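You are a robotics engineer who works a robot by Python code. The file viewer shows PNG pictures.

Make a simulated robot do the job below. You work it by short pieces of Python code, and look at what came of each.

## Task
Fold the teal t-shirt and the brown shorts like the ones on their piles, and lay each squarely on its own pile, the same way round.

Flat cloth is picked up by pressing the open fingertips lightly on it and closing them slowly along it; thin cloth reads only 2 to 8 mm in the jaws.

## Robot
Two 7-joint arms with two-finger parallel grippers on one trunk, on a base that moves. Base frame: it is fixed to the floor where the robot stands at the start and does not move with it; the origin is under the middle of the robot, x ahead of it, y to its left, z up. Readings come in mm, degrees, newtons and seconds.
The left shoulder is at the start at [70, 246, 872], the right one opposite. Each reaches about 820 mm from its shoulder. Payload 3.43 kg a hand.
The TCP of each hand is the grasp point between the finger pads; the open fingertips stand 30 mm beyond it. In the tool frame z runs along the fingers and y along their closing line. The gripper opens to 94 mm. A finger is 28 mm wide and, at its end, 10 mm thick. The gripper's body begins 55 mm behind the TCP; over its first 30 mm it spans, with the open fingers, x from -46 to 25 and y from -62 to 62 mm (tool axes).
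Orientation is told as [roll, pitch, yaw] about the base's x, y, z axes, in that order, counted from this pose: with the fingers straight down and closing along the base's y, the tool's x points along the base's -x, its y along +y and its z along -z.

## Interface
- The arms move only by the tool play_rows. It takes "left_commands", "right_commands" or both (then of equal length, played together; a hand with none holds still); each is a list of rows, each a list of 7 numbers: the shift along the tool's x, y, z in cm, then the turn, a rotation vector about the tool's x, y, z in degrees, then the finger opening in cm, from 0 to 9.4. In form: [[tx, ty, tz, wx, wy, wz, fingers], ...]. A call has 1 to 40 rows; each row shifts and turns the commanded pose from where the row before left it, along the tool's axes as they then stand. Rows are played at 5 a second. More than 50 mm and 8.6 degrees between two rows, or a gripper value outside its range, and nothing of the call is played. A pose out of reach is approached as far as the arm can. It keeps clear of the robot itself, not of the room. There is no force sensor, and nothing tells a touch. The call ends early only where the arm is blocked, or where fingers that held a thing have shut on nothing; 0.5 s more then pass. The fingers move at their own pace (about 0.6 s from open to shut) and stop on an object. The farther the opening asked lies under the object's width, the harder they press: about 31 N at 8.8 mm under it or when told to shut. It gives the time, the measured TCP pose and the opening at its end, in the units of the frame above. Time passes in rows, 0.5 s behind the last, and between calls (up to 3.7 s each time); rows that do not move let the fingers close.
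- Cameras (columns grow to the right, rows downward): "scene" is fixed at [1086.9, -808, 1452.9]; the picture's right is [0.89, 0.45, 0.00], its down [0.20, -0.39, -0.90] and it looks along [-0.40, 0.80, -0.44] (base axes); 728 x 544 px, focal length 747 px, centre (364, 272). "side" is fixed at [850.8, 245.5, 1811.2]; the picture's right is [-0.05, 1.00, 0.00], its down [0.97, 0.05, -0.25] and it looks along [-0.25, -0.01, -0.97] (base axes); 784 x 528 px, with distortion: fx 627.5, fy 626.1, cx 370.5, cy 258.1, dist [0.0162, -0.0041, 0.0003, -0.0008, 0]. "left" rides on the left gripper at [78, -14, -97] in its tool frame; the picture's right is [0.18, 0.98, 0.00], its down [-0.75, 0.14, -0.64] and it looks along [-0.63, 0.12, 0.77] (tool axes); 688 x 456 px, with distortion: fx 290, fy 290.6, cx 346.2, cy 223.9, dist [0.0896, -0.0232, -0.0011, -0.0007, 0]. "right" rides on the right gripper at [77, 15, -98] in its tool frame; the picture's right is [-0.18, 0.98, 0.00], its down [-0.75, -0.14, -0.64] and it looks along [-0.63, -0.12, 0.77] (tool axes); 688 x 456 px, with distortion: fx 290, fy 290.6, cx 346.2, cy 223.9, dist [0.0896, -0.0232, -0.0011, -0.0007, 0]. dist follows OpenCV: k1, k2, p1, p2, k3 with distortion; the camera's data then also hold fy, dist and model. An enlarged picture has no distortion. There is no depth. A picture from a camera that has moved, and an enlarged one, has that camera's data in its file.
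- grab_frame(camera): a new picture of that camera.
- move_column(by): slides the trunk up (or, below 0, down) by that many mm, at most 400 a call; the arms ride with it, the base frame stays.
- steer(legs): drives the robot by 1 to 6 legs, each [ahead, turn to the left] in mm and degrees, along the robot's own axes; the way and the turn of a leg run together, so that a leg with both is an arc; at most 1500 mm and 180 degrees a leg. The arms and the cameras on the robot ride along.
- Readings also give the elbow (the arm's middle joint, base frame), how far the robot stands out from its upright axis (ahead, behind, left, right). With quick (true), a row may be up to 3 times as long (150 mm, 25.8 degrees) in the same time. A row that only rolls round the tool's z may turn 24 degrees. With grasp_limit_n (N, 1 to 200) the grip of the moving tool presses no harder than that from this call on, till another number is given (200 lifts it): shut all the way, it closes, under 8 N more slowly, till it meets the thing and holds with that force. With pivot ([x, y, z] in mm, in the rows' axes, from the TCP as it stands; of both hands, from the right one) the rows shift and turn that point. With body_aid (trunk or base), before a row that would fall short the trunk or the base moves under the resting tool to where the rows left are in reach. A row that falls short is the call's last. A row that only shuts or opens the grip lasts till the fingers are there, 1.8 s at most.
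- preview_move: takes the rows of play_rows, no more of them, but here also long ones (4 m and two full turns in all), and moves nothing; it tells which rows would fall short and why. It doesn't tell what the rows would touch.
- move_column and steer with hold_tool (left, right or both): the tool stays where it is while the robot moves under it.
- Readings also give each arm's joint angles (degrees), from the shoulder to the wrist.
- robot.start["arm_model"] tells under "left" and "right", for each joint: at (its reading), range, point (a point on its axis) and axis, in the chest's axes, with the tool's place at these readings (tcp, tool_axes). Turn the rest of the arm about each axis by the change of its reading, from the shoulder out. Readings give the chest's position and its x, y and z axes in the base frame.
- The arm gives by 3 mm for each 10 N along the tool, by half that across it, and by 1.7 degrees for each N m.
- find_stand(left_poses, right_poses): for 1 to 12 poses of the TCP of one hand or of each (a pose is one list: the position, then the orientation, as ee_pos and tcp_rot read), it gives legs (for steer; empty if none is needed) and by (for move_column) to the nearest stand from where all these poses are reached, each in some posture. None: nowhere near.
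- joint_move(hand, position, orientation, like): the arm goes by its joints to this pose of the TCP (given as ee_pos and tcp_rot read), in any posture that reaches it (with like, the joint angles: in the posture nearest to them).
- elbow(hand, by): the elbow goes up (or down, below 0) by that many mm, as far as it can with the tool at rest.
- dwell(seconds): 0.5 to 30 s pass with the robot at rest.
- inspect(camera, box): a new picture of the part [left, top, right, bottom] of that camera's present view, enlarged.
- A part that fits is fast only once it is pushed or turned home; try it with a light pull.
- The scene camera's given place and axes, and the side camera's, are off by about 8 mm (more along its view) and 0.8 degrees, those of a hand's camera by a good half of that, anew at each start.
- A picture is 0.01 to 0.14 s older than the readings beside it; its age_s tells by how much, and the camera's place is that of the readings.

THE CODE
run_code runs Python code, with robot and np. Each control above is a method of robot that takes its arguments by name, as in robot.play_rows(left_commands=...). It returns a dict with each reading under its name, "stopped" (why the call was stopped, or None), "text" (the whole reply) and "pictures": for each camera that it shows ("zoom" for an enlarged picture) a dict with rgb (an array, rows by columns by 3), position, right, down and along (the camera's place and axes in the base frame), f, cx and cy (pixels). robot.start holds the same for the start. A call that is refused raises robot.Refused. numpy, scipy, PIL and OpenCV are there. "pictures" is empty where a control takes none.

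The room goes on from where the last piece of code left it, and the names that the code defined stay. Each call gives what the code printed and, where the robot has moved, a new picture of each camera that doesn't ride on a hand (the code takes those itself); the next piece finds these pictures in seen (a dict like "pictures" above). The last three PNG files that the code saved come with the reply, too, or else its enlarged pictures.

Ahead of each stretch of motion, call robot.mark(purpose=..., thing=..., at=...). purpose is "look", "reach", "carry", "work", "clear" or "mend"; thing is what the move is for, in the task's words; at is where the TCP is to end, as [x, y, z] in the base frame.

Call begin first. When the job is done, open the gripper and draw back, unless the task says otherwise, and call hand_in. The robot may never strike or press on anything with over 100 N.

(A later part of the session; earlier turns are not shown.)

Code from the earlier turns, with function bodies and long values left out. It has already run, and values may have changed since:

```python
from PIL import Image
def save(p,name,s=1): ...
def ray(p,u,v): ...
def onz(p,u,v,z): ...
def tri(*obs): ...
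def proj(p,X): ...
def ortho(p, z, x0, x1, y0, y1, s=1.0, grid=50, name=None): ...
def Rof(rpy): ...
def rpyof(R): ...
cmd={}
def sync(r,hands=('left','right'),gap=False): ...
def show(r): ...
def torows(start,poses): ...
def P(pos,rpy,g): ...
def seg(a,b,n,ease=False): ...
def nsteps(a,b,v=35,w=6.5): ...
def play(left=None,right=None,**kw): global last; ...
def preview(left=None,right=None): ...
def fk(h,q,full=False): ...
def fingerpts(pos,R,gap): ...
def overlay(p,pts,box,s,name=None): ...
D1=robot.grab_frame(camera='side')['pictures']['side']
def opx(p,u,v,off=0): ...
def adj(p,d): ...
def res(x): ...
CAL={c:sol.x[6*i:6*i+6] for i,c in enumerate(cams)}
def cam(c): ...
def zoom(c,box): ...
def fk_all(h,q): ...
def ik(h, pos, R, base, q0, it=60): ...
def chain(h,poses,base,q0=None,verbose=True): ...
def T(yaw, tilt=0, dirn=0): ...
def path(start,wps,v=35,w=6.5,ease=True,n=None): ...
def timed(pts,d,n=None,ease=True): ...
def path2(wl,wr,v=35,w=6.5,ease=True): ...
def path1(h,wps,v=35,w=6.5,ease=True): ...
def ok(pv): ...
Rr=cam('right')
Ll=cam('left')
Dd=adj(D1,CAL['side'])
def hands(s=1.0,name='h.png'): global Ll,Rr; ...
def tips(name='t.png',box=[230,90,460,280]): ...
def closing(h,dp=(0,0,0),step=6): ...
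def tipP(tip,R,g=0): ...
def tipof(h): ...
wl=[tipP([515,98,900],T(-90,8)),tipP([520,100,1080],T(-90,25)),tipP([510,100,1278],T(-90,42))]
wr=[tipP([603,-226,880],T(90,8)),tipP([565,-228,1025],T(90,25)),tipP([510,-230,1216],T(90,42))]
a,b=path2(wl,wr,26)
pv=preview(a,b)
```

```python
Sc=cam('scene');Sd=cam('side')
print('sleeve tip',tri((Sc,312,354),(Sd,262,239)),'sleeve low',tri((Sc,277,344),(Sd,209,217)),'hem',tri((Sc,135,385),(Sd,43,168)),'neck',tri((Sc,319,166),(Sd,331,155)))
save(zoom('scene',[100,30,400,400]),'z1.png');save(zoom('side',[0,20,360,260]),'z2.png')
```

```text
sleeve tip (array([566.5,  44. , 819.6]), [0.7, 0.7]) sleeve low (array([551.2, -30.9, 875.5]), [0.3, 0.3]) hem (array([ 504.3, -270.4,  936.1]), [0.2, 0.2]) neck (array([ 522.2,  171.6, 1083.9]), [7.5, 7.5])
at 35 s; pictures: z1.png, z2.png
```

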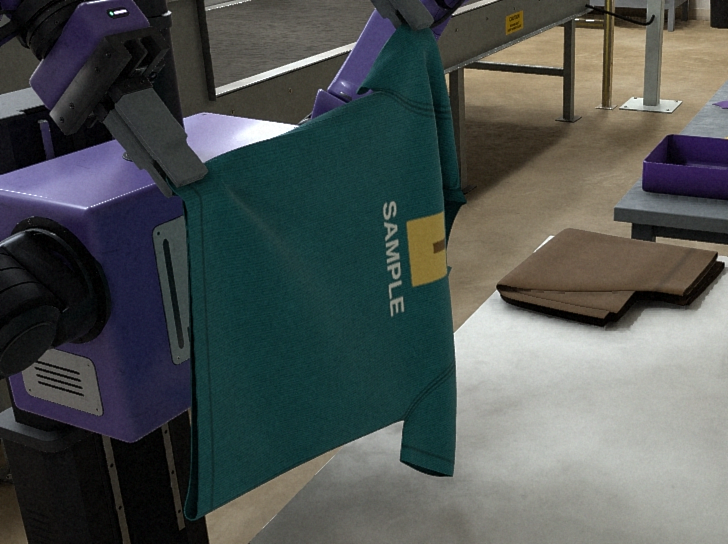

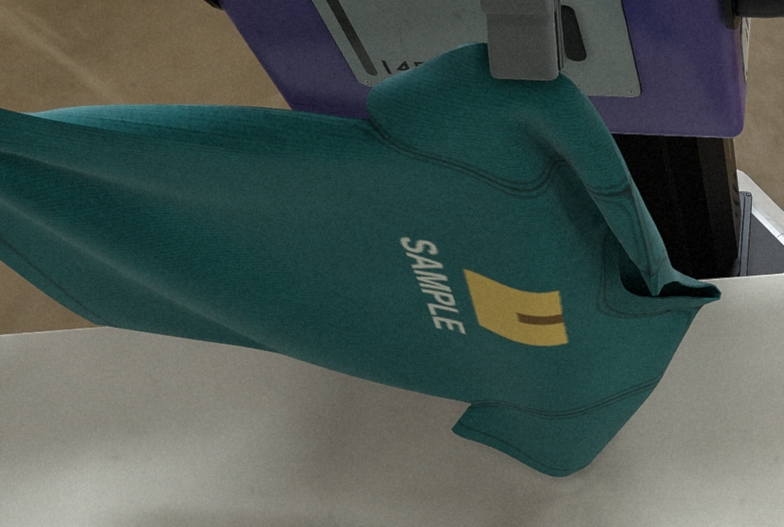

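```python
prof=[(455,1270,46),(452,1254,46),(520,1232,42),(610,1170,36),(700,1082,30),(805,975,24)]
wl=[tipP([x,100,z],T(-90,t)) for x,z,t in prof]
wr=[tipP([x,-230,z-62],T(90,t)) for x,z,t in prof]
a1,b1=path2(wl[:2],wr[:2],16)
keep=dict(cmd);cmd['left'],cmd['right']=a1[-1],b1[-1]
a2,b2=path2(wl[2:],wr[2:],24);cmd.update(keep)
a,b=a1+a2,b1+b2
pv=preview(a,b);print(len(a))
if ok(pv):
    robot.mark(purpose='work',thing='teal t-shirt',at=a[-1][0].tolist())
    play(a,b);hands()
    ortho(cam('side'),803,380,1030,-350,350,1.4,name='z2.png');
```

```text
every row is in reach
30
t 41.7 stopped None base [200.2, 2.2, -0.0] chest [198.2, -0.3, 1072.9]
  left [793.9, 100.1, 1002.0] [24.0, 0.0, -90.0] gap 3.6 q [102.3, 31.8, 90.8, 90.8, -68.3, -102.3, 1.4] el [525.0, 372.0, 1129.0]
  right [793.6, -230.3, 940.2] [-24.0, -0.2, 90.0] gap 4.3 q [94.0, 51.7, 91.5, 99.2, -76.7, -93.0, -13.5] el [469.0, -456.0, 1088.0]
  err {'left': array([ 1.1,  0.1, -0.4]), 'right': array([ 0.8, -0.3, -0.2])}
at 42 s; pictures: scene, side, h.png, z2.png
```

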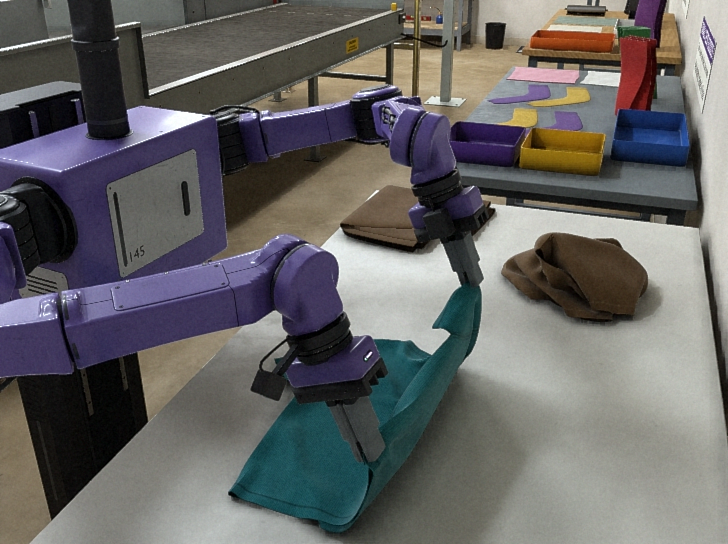

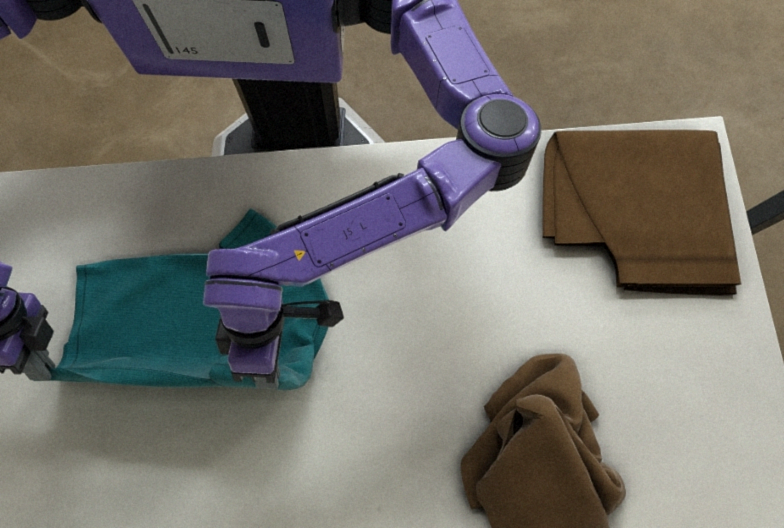

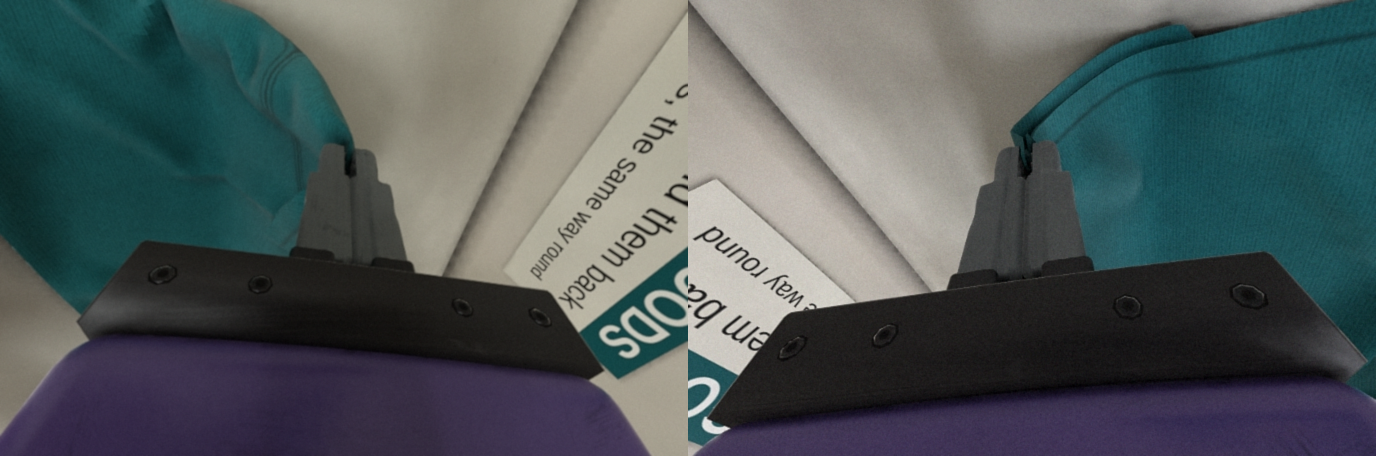

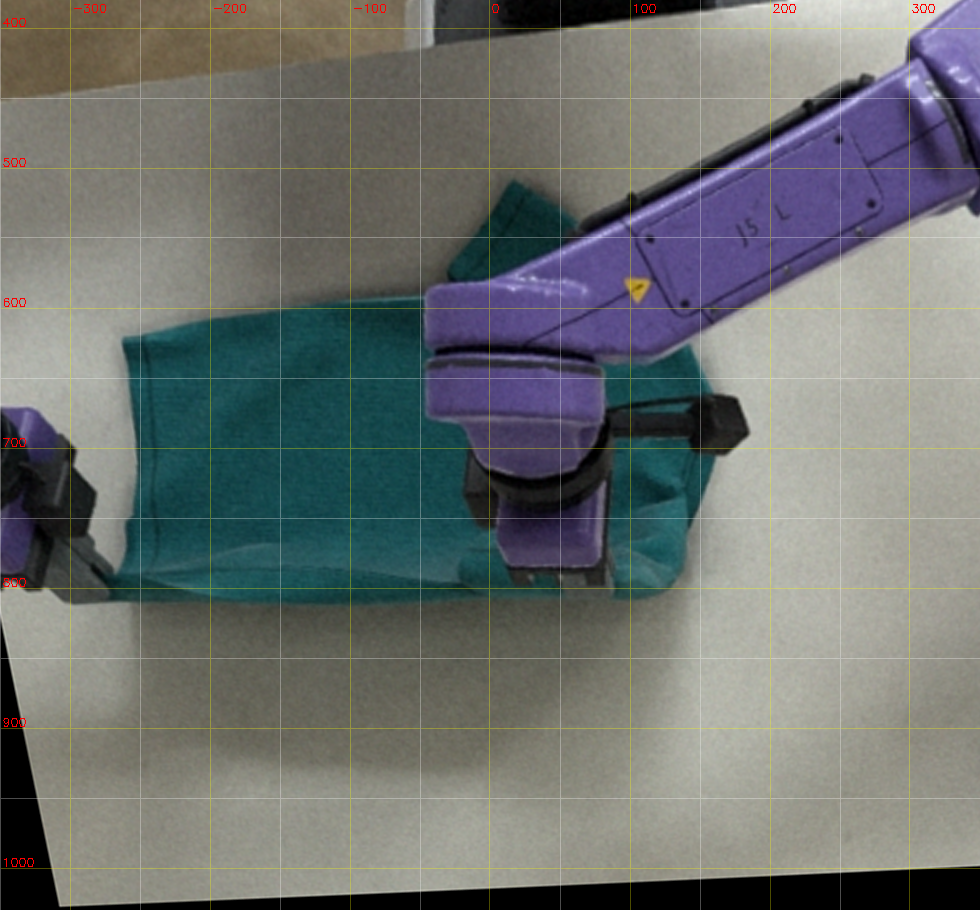

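```python
wl=[tipP([890,114,895],T(-90,27)),tipP([975,130,830],T(-90,32))]
wr=[tipP([865,-219,860],T(90,25)),tipP([922,-207,825],T(90,27))]
a,b=path2(wl,wr,22)
print([round(np.linalg.norm(x[0]+30*x[1][:,2]-y[0]-30*y[1][:,2])) for x,y in zip(a,b)])
pv=preview(a,b);print(len(a))
def top(x0=430,x1=1050,y0=-330,y1=280,s=1.1,z=803,name='o.png'):
    global Sc,Sd
    Sc=cam('scene');Sd=cam('side')
    Image.fromarray(np.hstack([ortho(Sd,z,x0,x1,y0,y1,s),ortho(Sc,z,x0,x1,y0,y1,s)])).save(name)
if ok(pv):
    robot.mark(purpose='work',thing='teal t-shirt',at=a[-1][0].tolist())
    play(a,b);hands();top()
```

```text
[336, 335, 335, 335, 335, 336, 336, 336, 337, 338, 339, 340, 341]
every row is in reach
13
t 45.3 stopped None base [200.2, 2.2, -0.0] chest [198.6, -0.3, 1072.9]
  left [959.8, 130.0, 854.6] [31.9, 0.0, -90.1] gap 4.0 q [84.6, 11.9, 89.7, 42.2, -92.1, -68.5, -34.6] el [557.0, 275.0, 1046.0]
  right [909.6, -207.4, 850.3] [-26.5, 0.0, 90.1] gap 4.3 q [84.2, 30.2, 90.8, 64.1, -88.3, -75.7, -31.0] el [531.0, -368.0, 1047.0]
  err {'left': array([ 0.7,  0. , -0.8]), 'right': array([ 1.2, -0.4, -1.4])}
at 46 s; pictures: scene, side, h.png, o.png
```

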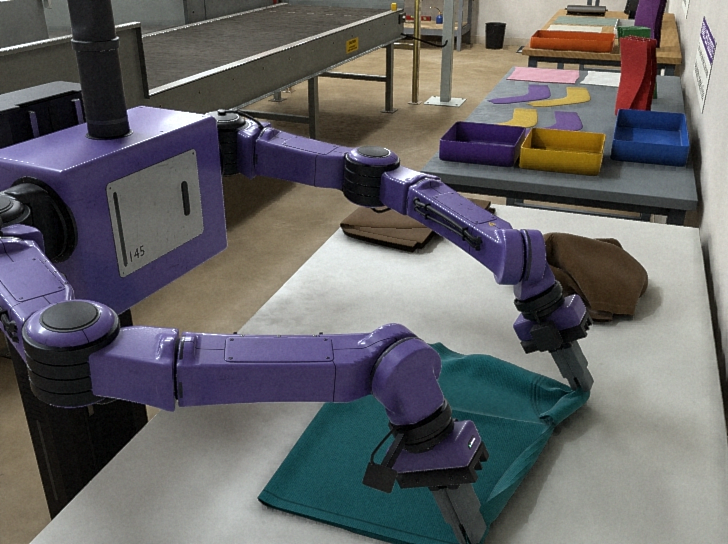

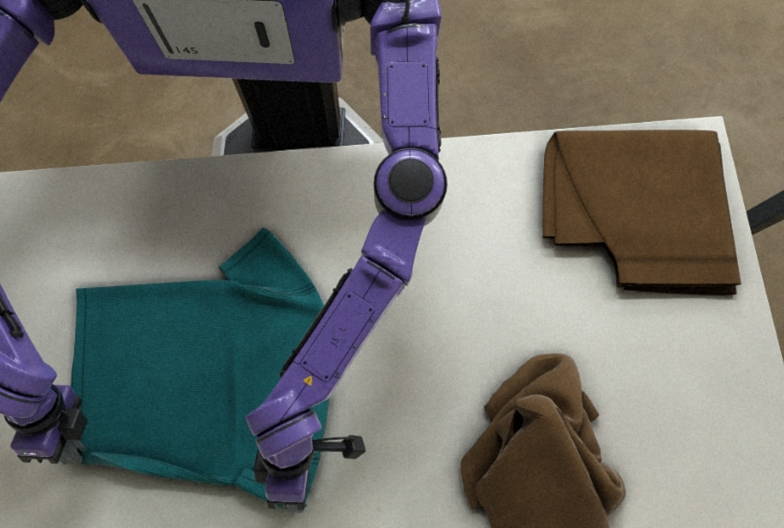

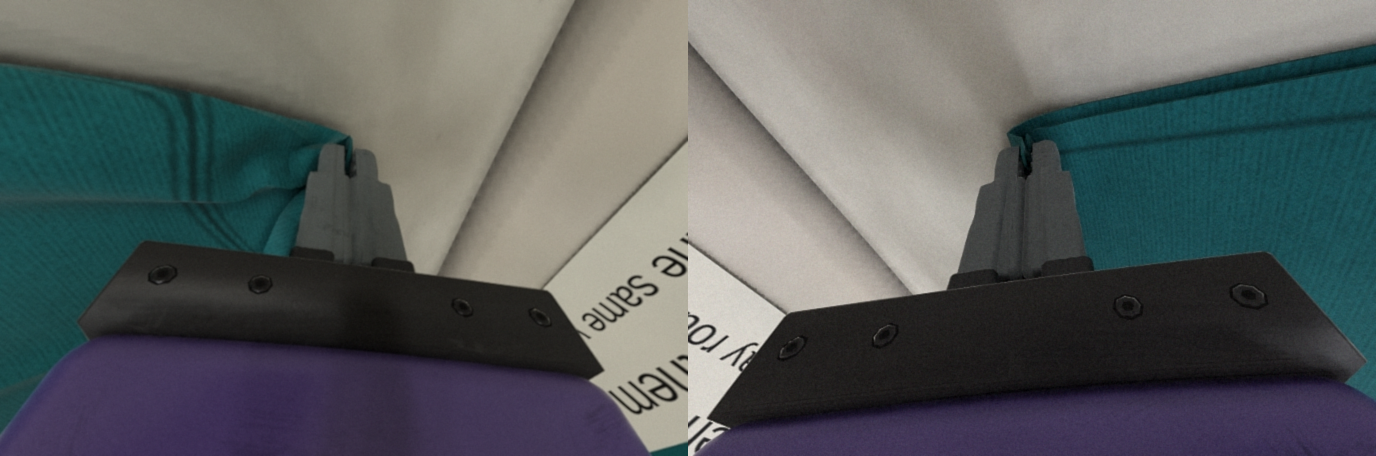

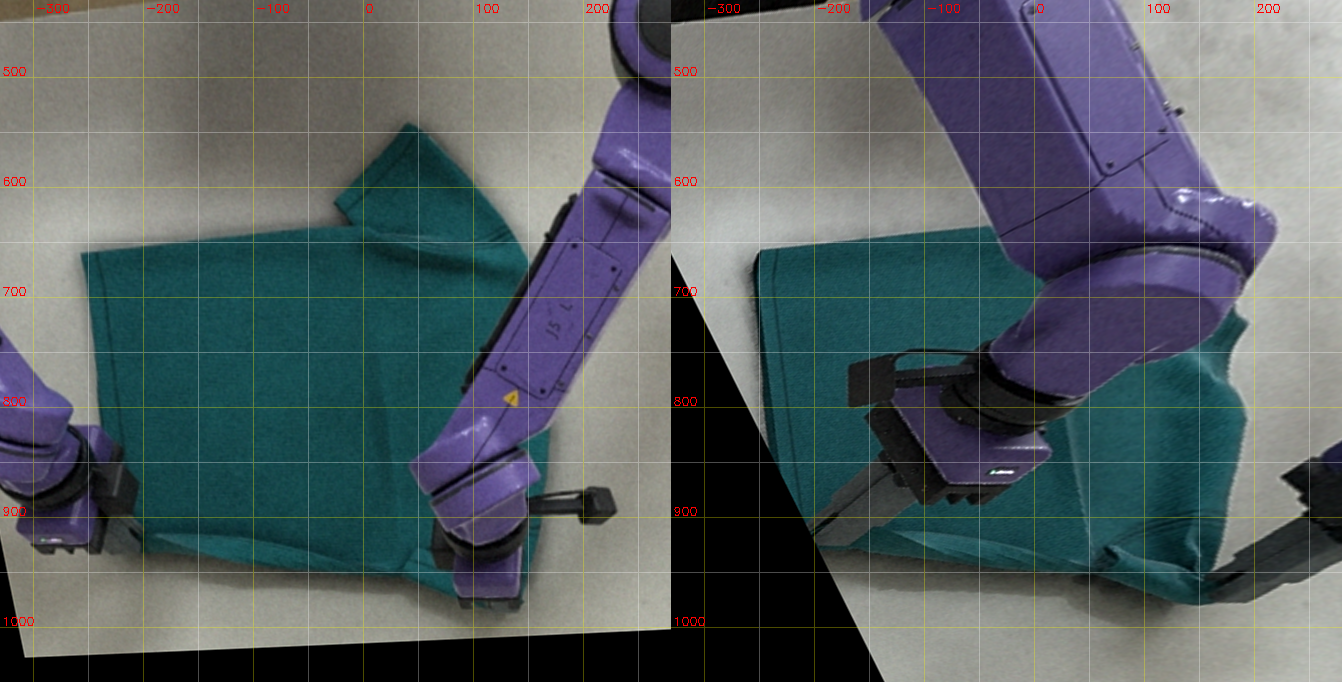

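```python
save(zoom('scene',[410,320,610,470]),'z1.png',1.5);save(zoom('side',[170,210,380,350]),'z2.png',1.3);save(zoom('side',[40,330,340,528]),'z3.png',1.3)
```

```text
at 46 s; pictures: z1.png, z2.png, z3.png
```

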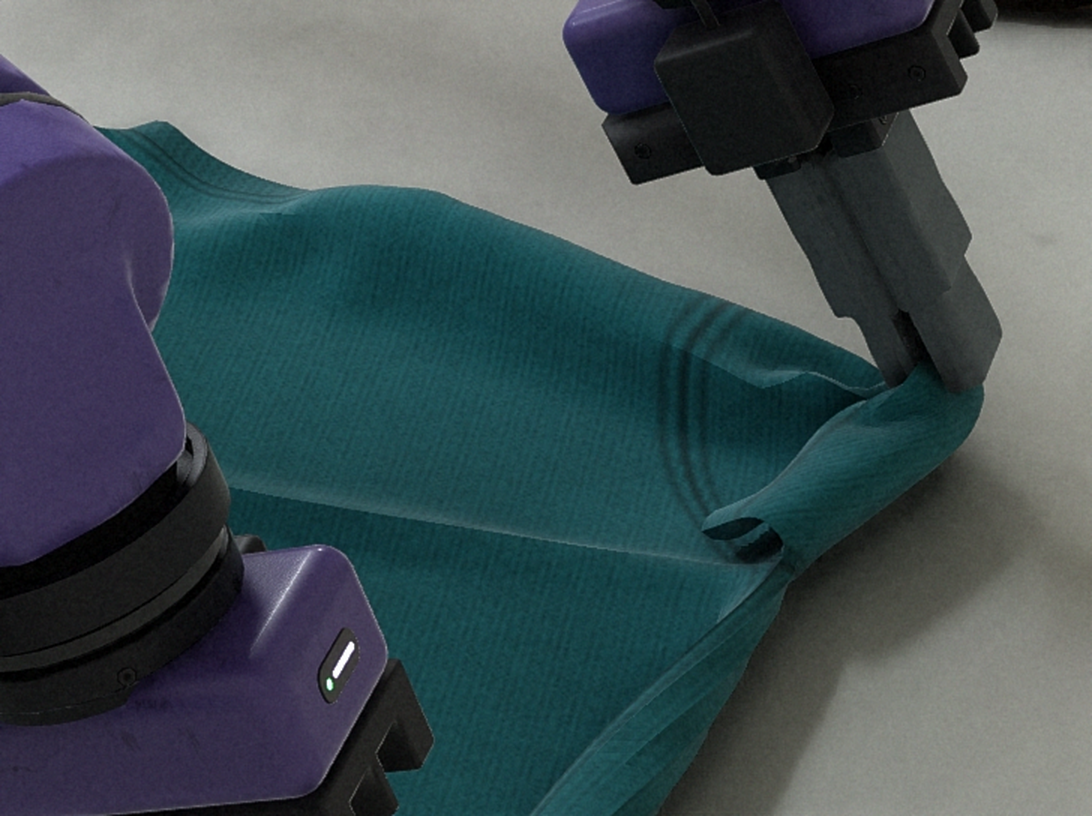

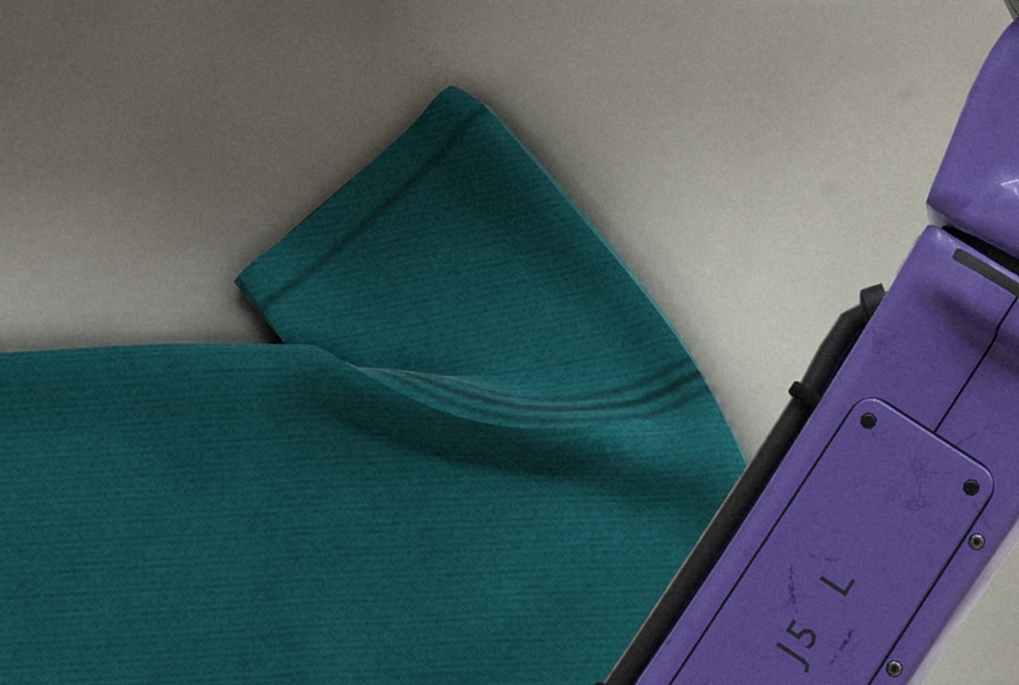

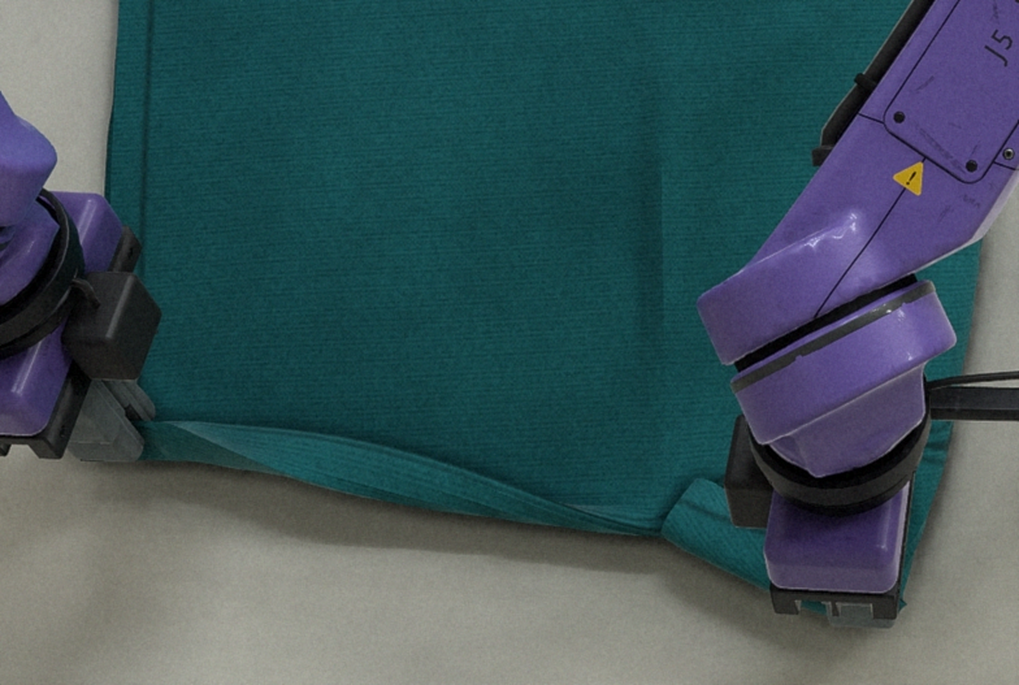

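```python
O=np.array([660,-257.]);th=np.radians(6);ca=np.array([np.cos(th),np.sin(th)]);al=np.array([-np.sin(th),np.cos(th)])
def SP(u,v,z): return np.r_[O+u*ca+v*al,z]
wl=[tipP(SP(310,348,885),T(-88,24)),tipP(SP(240,344,908),T(-86,14)),tipP(SP(170,342,875),T(-84,5)),tipP(SP(130,342,818),T(-84,0))]
wr=[tipP(SP(258,20,840),T(92,21)),tipP(SP(243,18,846),T(94,15)),tipP(SP(226,17,835),T(96,9)),tipP(SP(217,16,816),T(96,5))]
a,b=path2(wl,wr,18)
print([round(np.linalg.norm(x[0]+30*x[1][:,2]-y[0]-30*y[1][:,2])) for x,y in zip(a,b)])
pv=preview(a,b);print(len(a))
if ok(pv):
    robot.mark(purpose='work',thing='teal t-shirt',at=a[-1][0].tolist())
    play(a,b);hands();top()
```

```text
[340, 339, 338, 337, 336, 334, 333, 332, 332, 332, 331, 331, 332, 332, 333, 334, 335, 336, 337]
every row is in reach
19
t 50.0 stopped None base [200.2, 2.2, -0.0] chest [198.5, -0.3, 1072.0]
  left [754.5, 97.2, 847.6] [0.2, 0.0, -84.2] gap 3.6 q [86.2, 28.0, 89.7, 82.9, -59.7, -105.9, 4.5] el [539.0, 354.0, 1054.0]
  right [872.6, -218.5, 845.4] [-4.9, 0.4, 96.0] gap 4.3 q [85.0, 23.9, 93.0, 50.1, -65.2, -100.4, -38.9] el [543.0, -338.0, 1050.0]
  err {'left': array([ 1. ,  0.5, -0.4]), 'right': array([ 1.1, -0.1, -0.5])}
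at 50 s; pictures: scene, side, h.png, o.png
```

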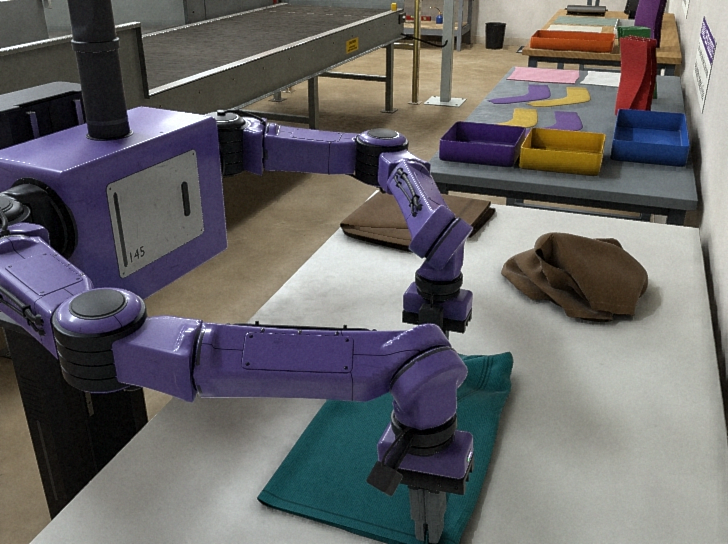

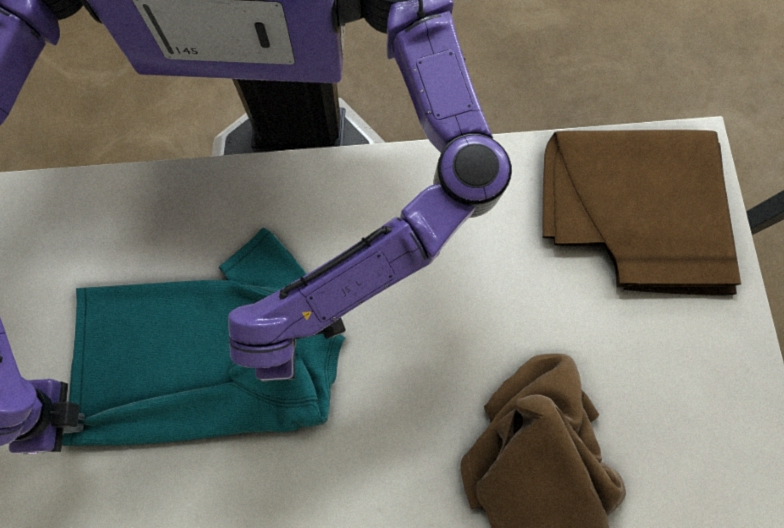

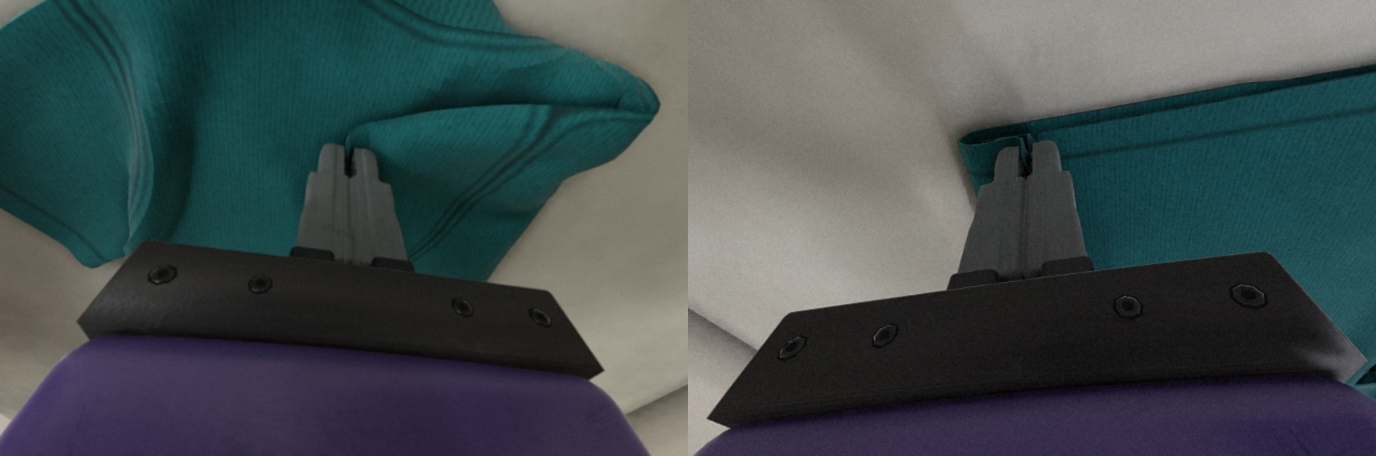

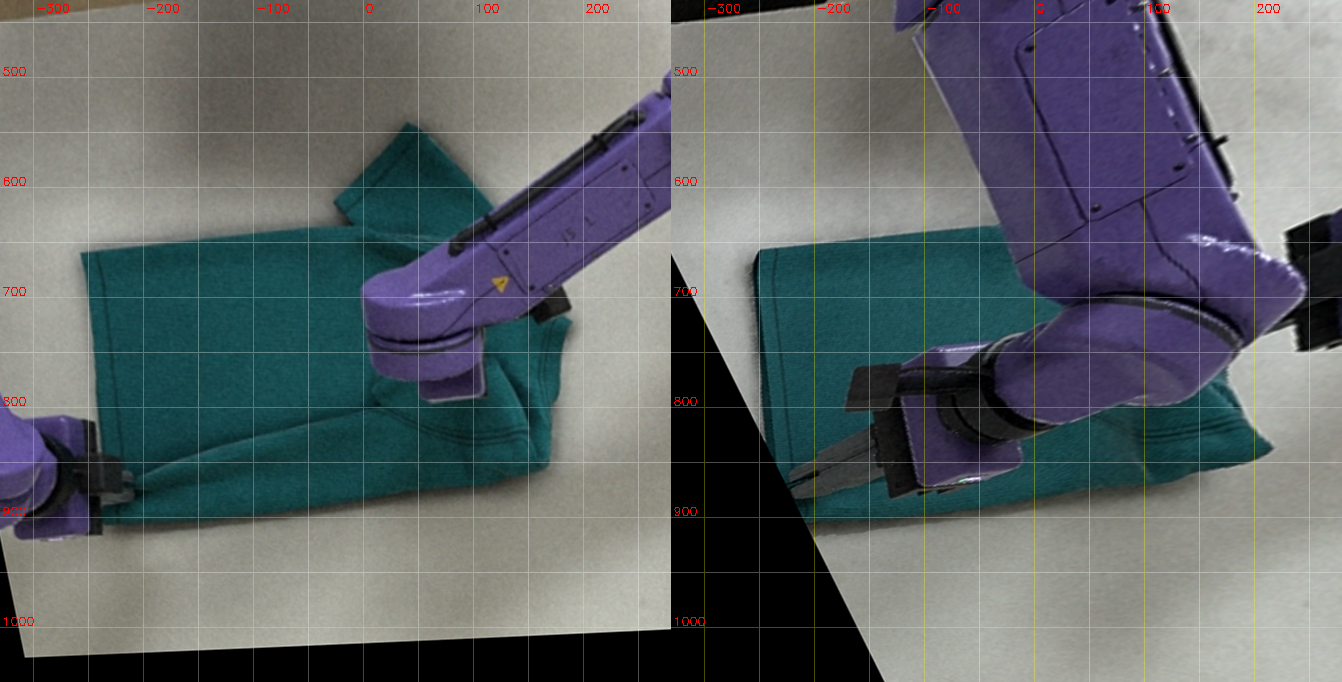

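```python
robot.mark(purpose='clear',thing='teal t-shirt',at=[640,120,960])
a=seg(cmd['left'],tipP(SP(130-24,342,815),T(-84,0),52),5);b=seg(cmd['right'],tipP(SP(217-25,16,812),T(96,0),54),5)
a+=[a[-1]];b+=[b[-1]]
keep=dict(cmd);cmd['left'],cmd['right']=a[-1],b[-1]
a2,b2=path2([tipP(SP(100,344,850),T(-84,0),52),tipP([590,110,915],T(-84,0),52)],[tipP(SP(182,14,845),T(96,0),54),tipP([690,-255,880],T(96,0),50)],30);cmd.update(keep)
a+=a2;b+=b2
pv=preview(a,b);print(len(a))
if ok(pv):
    play(a,b);hands();top()
```

```text
every row is in reach
14
t 53.6 stopped None base [200.2, 2.2, -0.0] chest [198.9, -0.2, 1071.7]
  left [591.5, 110.7, 944.0] [0.1, 0.2, -84.1] gap 51.5 q [102.7, 45.3, 88.3, 122.4, -42.3, -111.6, 29.6] el [489.0, 430.0, 1120.0]
  right [691.5, -254.6, 909.7] [0.0, 0.2, 96.0] gap 51.1 q [92.6, 58.6, 91.4, 106.0, -50.1, -114.1, -11.1] el [442.0, -479.0, 1081.0]
  err {'left': array([ 1.5,  0.7, -1. ]), 'right': array([ 1.5,  0.4, -0.3])}
at 54 s; pictures: scene, side, h.png, o.png
```

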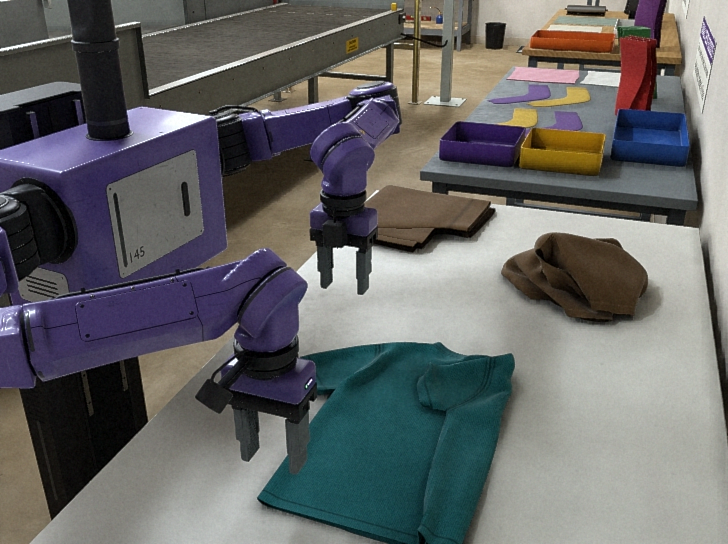

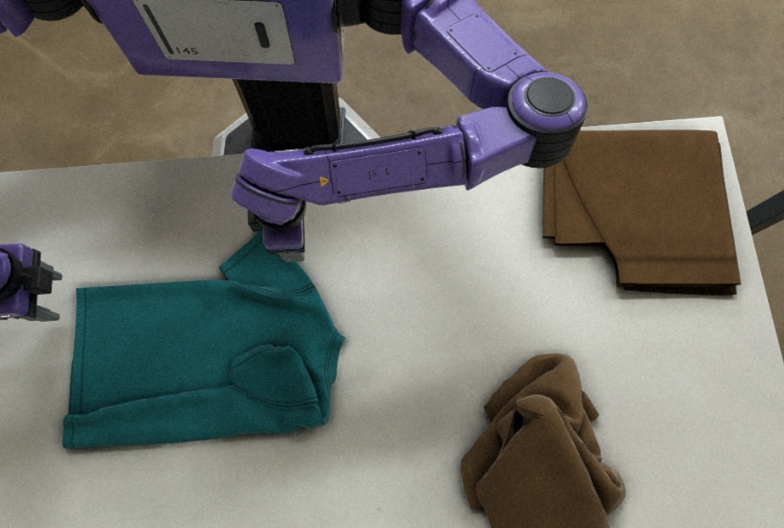

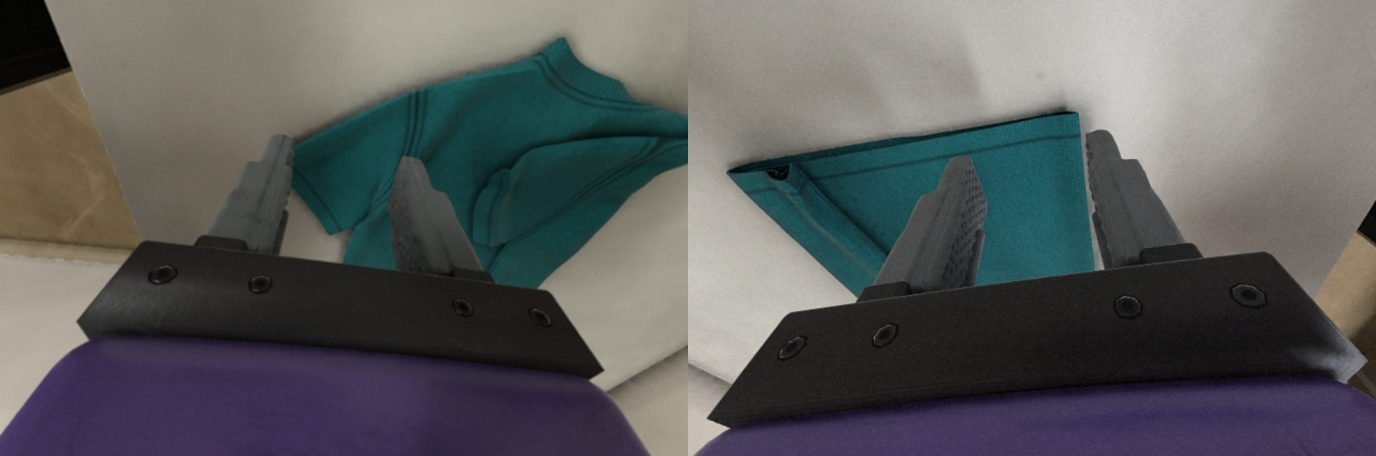

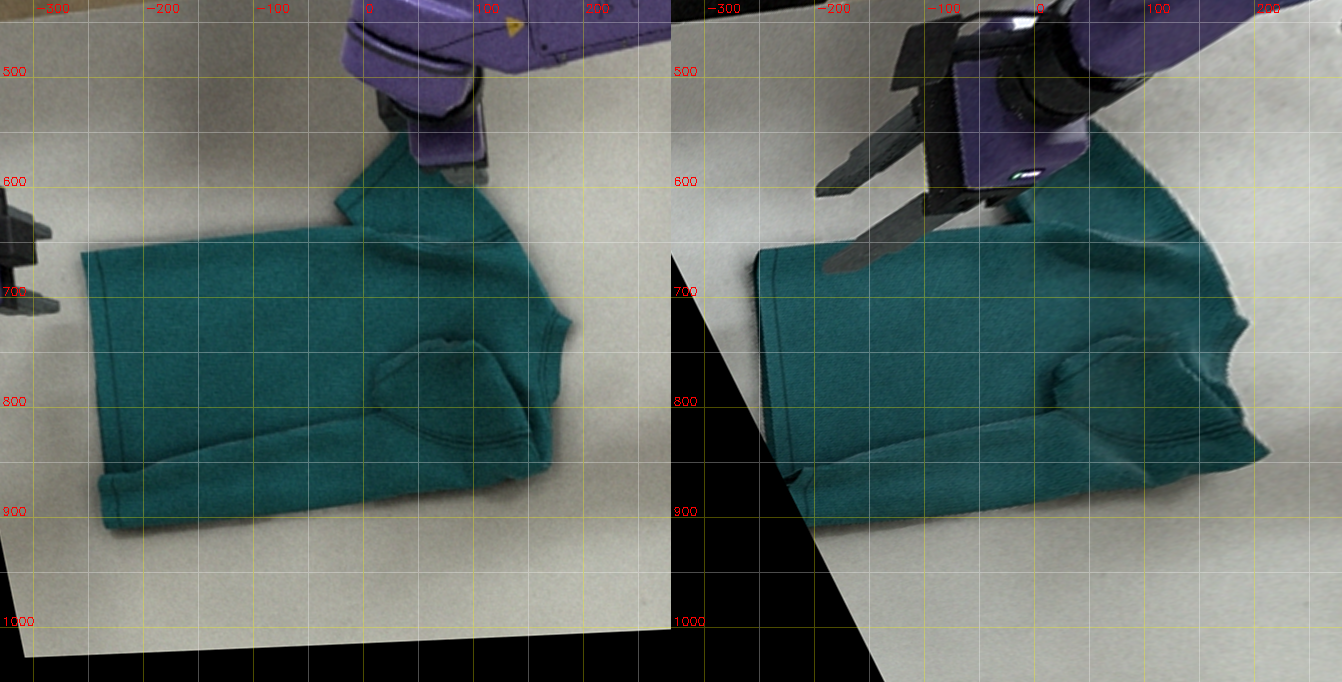

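```python
Zs=zoom('scene',[400,325,540,430]);save(Zs,'z1.png',1.4);Zd=zoom('side',[210,320,380,445]);save(Zd,'z2.png',1.3)
a=zoom('scene',[390,470,490,544])['rgb'];b=zoom('left',[480,20,688,200])['rgb']
Image.fromarray(np.hstack([a[:456],b[:456]])).save('z3.png')
```

```text
Traceback (most recent call last):
  File "code22", line 4, in <module>
    Image.fromarray(np.hstack([a[:456],b[:456]])).save('z3.png')
                    ~~~~~~~~~^^^^^^^^^^^^^^^^^^^
ValueError: all the input array dimensions except for the concatenation axis must match exactly, but along dimension 0, the array at index 0 has size 456 and the array at index 1 has size 452
at 54 s; pictures: z1.png, z2.png
```

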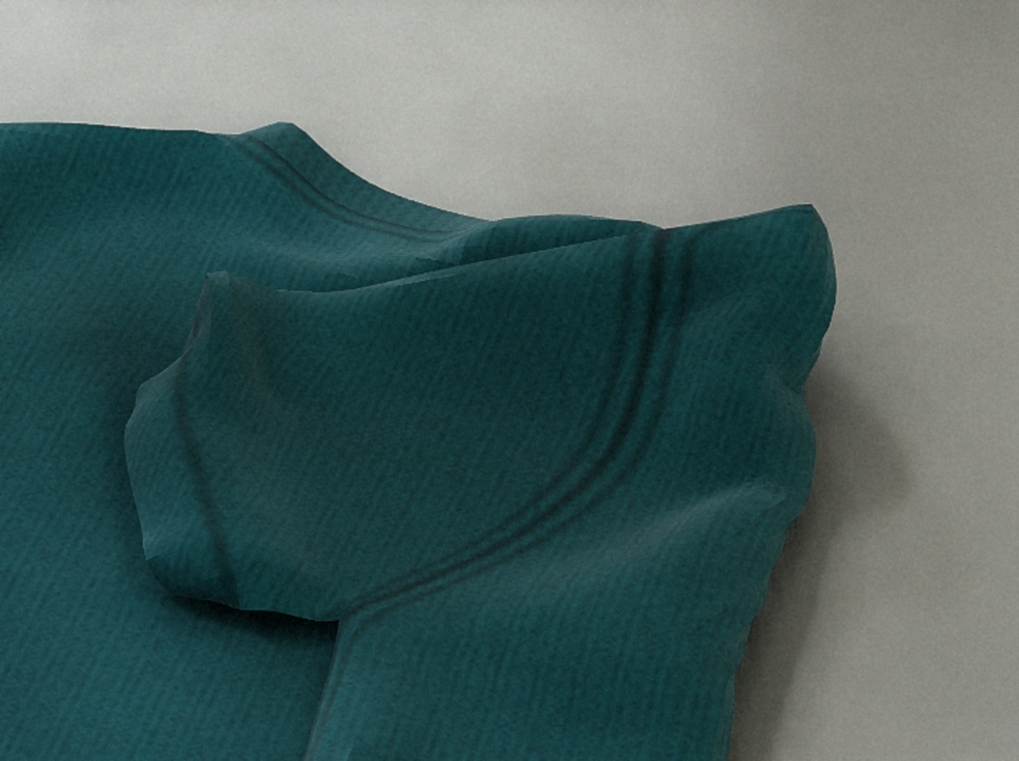

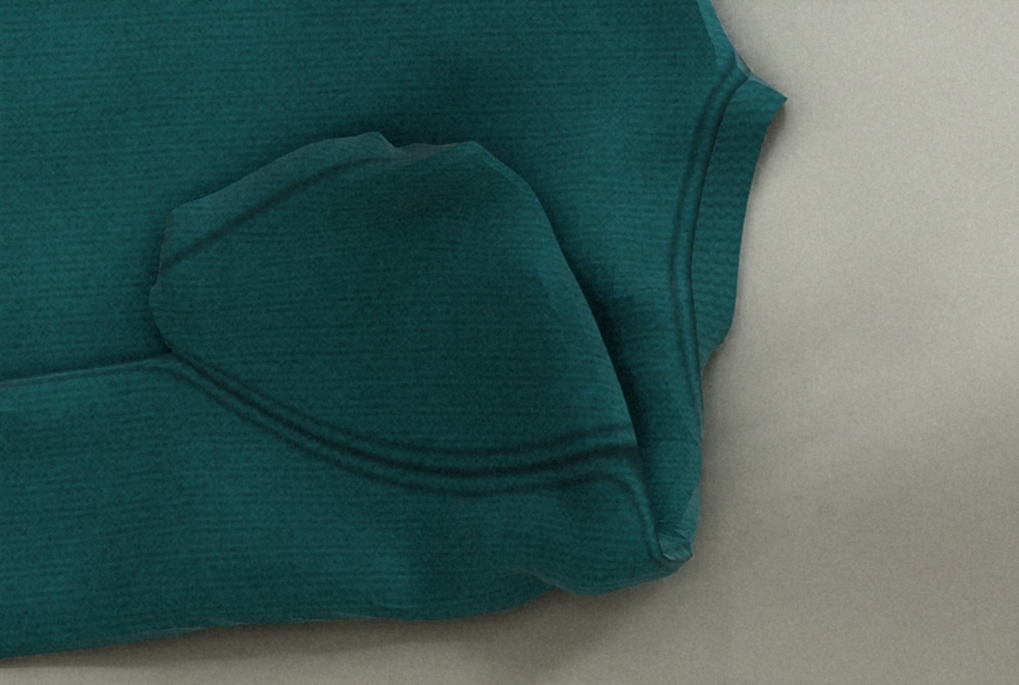

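```python
save(zoom('scene',[390,470,490,544]),'z1.png');save(zoom('right',[20,120,170,220]),'z2.png',1.3);Zl=zoom('left',[440,20,688,260]);save(Zl,'z3.png',1.6)
print('shoulder',tri((Zs,812/1.4,206/1.4),(Zd,678/1.3,548/1.3)),'slv peak',tri((Zs,217/1.4,272/1.4),(Zd,470/1.3,143/1.3)),'neck',tri((Zs,288/1.4,123/1.4),(Zd,787/1.3,98/1.3)),'pit',tri((Zs,340/1.4,621/1.4),(Zd,172/1.3,353/1.3)))
```

```text
shoulder (array([852.6, 169.5, 830.5]), [0.7, 0.7]) slv peak (array([742.5, 101.7, 821.4]), [0.8, 0.8]) neck (array([723.8, 191.5, 804.6]), [1.3, 1.3]) pit (array([804.2,  18. , 805.5]), [0.0, 0.0])
at 54 s; pictures: z1.png, z2.png, z3.png
```

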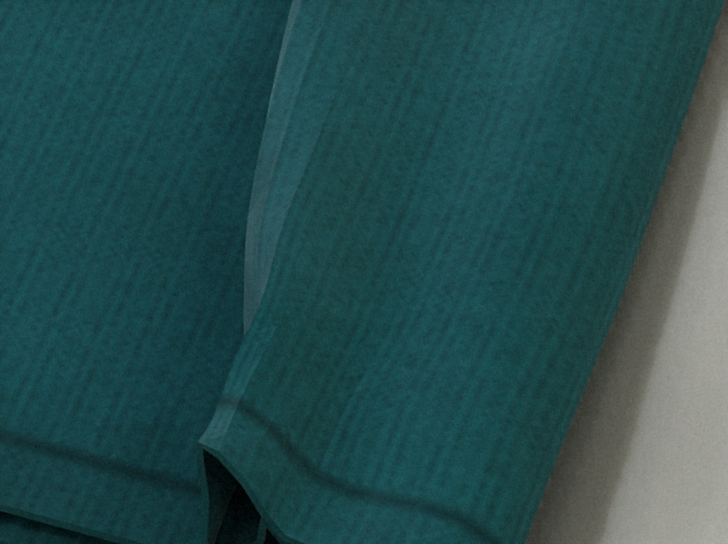

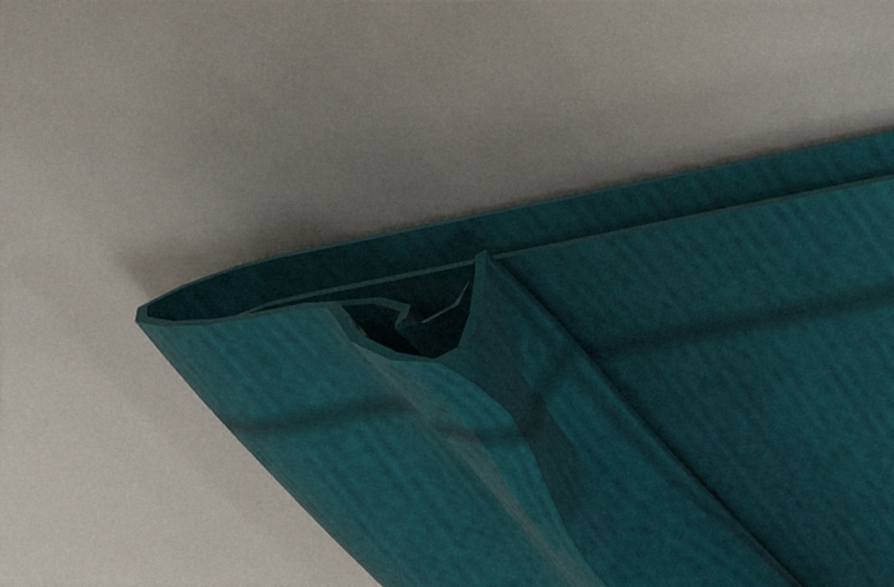

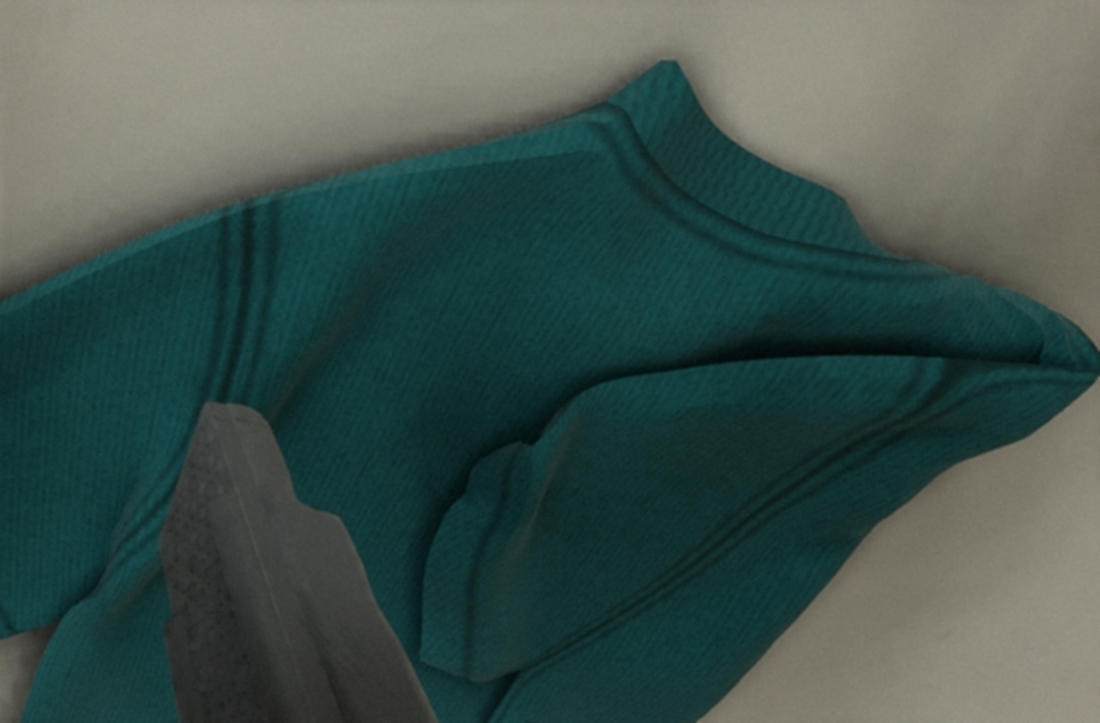

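```python
robot.mark(purpose='reach',thing='teal t-shirt',at=[562,48,832])
a,b=path2([tipP([563,52,830],T(-84),40),tipP([561,47,799.5],T(-84),40)],[tipP(SP(17,16,826),T(96),40),tipP(SP(17,17,799.5),T(96),40)],22)
pv=preview(a,b)
if ok(pv):
    play(a,b);tips()
```

```text
every row is in reach
t 55.8 stopped None base [200.2, 2.2, -0.0] chest [197.3, -0.1, 1074.0]
  left [561.5, 47.7, 832.0] [0.5, 0.3, -84.1] gap 41.8 q [88.7, 33.0, 82.0, 121.9, -64.9, -100.5, 36.5] el [528.0, 378.0, 1064.1]
  right [675.6, -237.9, 832.2] [-0.3, 0.2, 95.8] gap 40.0 q [82.4, 58.2, 90.3, 109.2, -63.8, -103.3, -12.5] el [443.0, -478.0, 1051.0]
  err {'left': array([0.5, 0.7, 2.5]), 'right': array([0.5, 0.4, 2.7])}
at 56 s; pictures: scene, side, t.png
```

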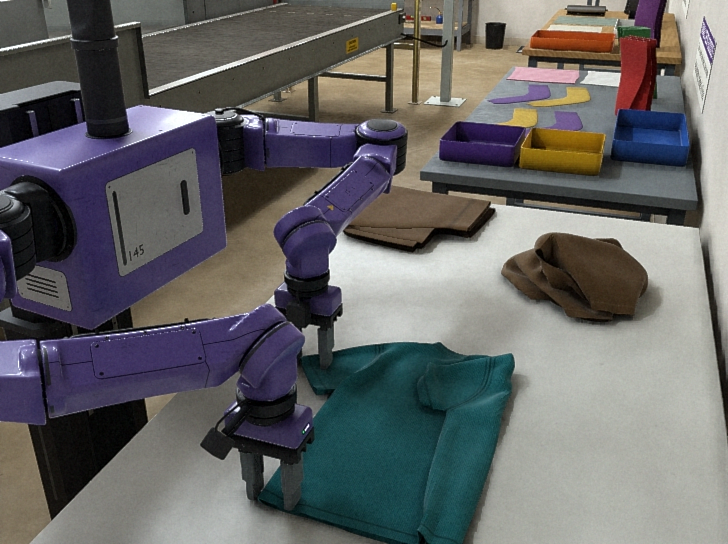

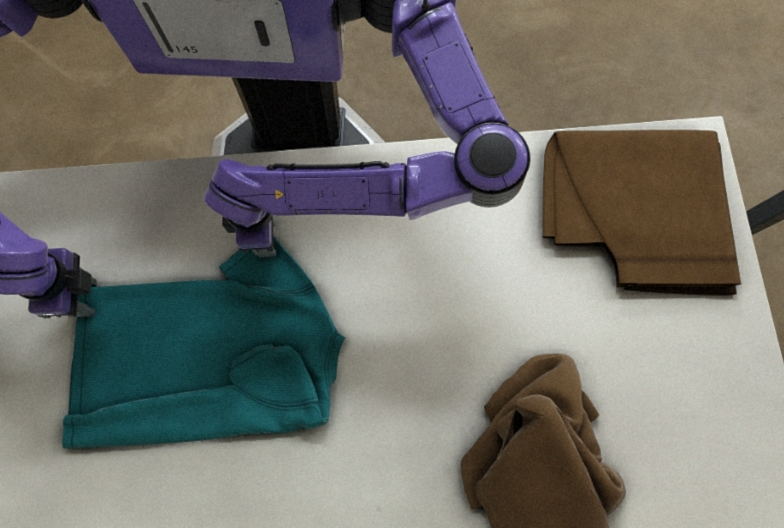

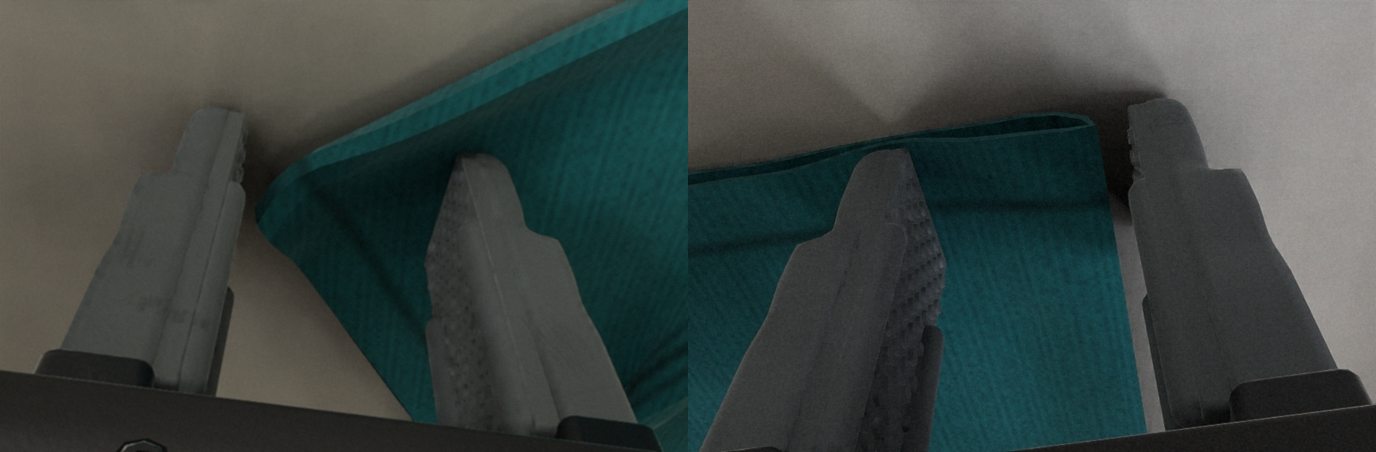

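```python
robot.mark(purpose='work',thing='teal t-shirt',at=[578,49,832])
c3=np.r_[ca,0]
play(closing('left',c3*18,7),closing('right',c3*18,7));tips()
```

```text
t 57.4 stopped None base [200.1, 2.2, -0.0] chest [196.6, -0.2, 1073.8]
  left [577.6, 48.9, 832.2] [0.3, 0.0, -84.1] gap 3.2 q [88.8, 33.0, 82.2, 118.9, -64.4, -100.0, 33.3] el [528.0, 378.0, 1064.1]
  right [692.8, -236.4, 832.3] [-0.1, 0.3, 95.8] gap 3.6 q [83.0, 55.4, 90.0, 104.7, -63.2, -103.4, -14.2] el [454.0, -469.0, 1051.0]
  err {'left': array([-1.3,  0. ,  2.7]), 'right': array([-0.2,  0. ,  2.8])}
at 57 s; pictures: scene, side, t.png
```

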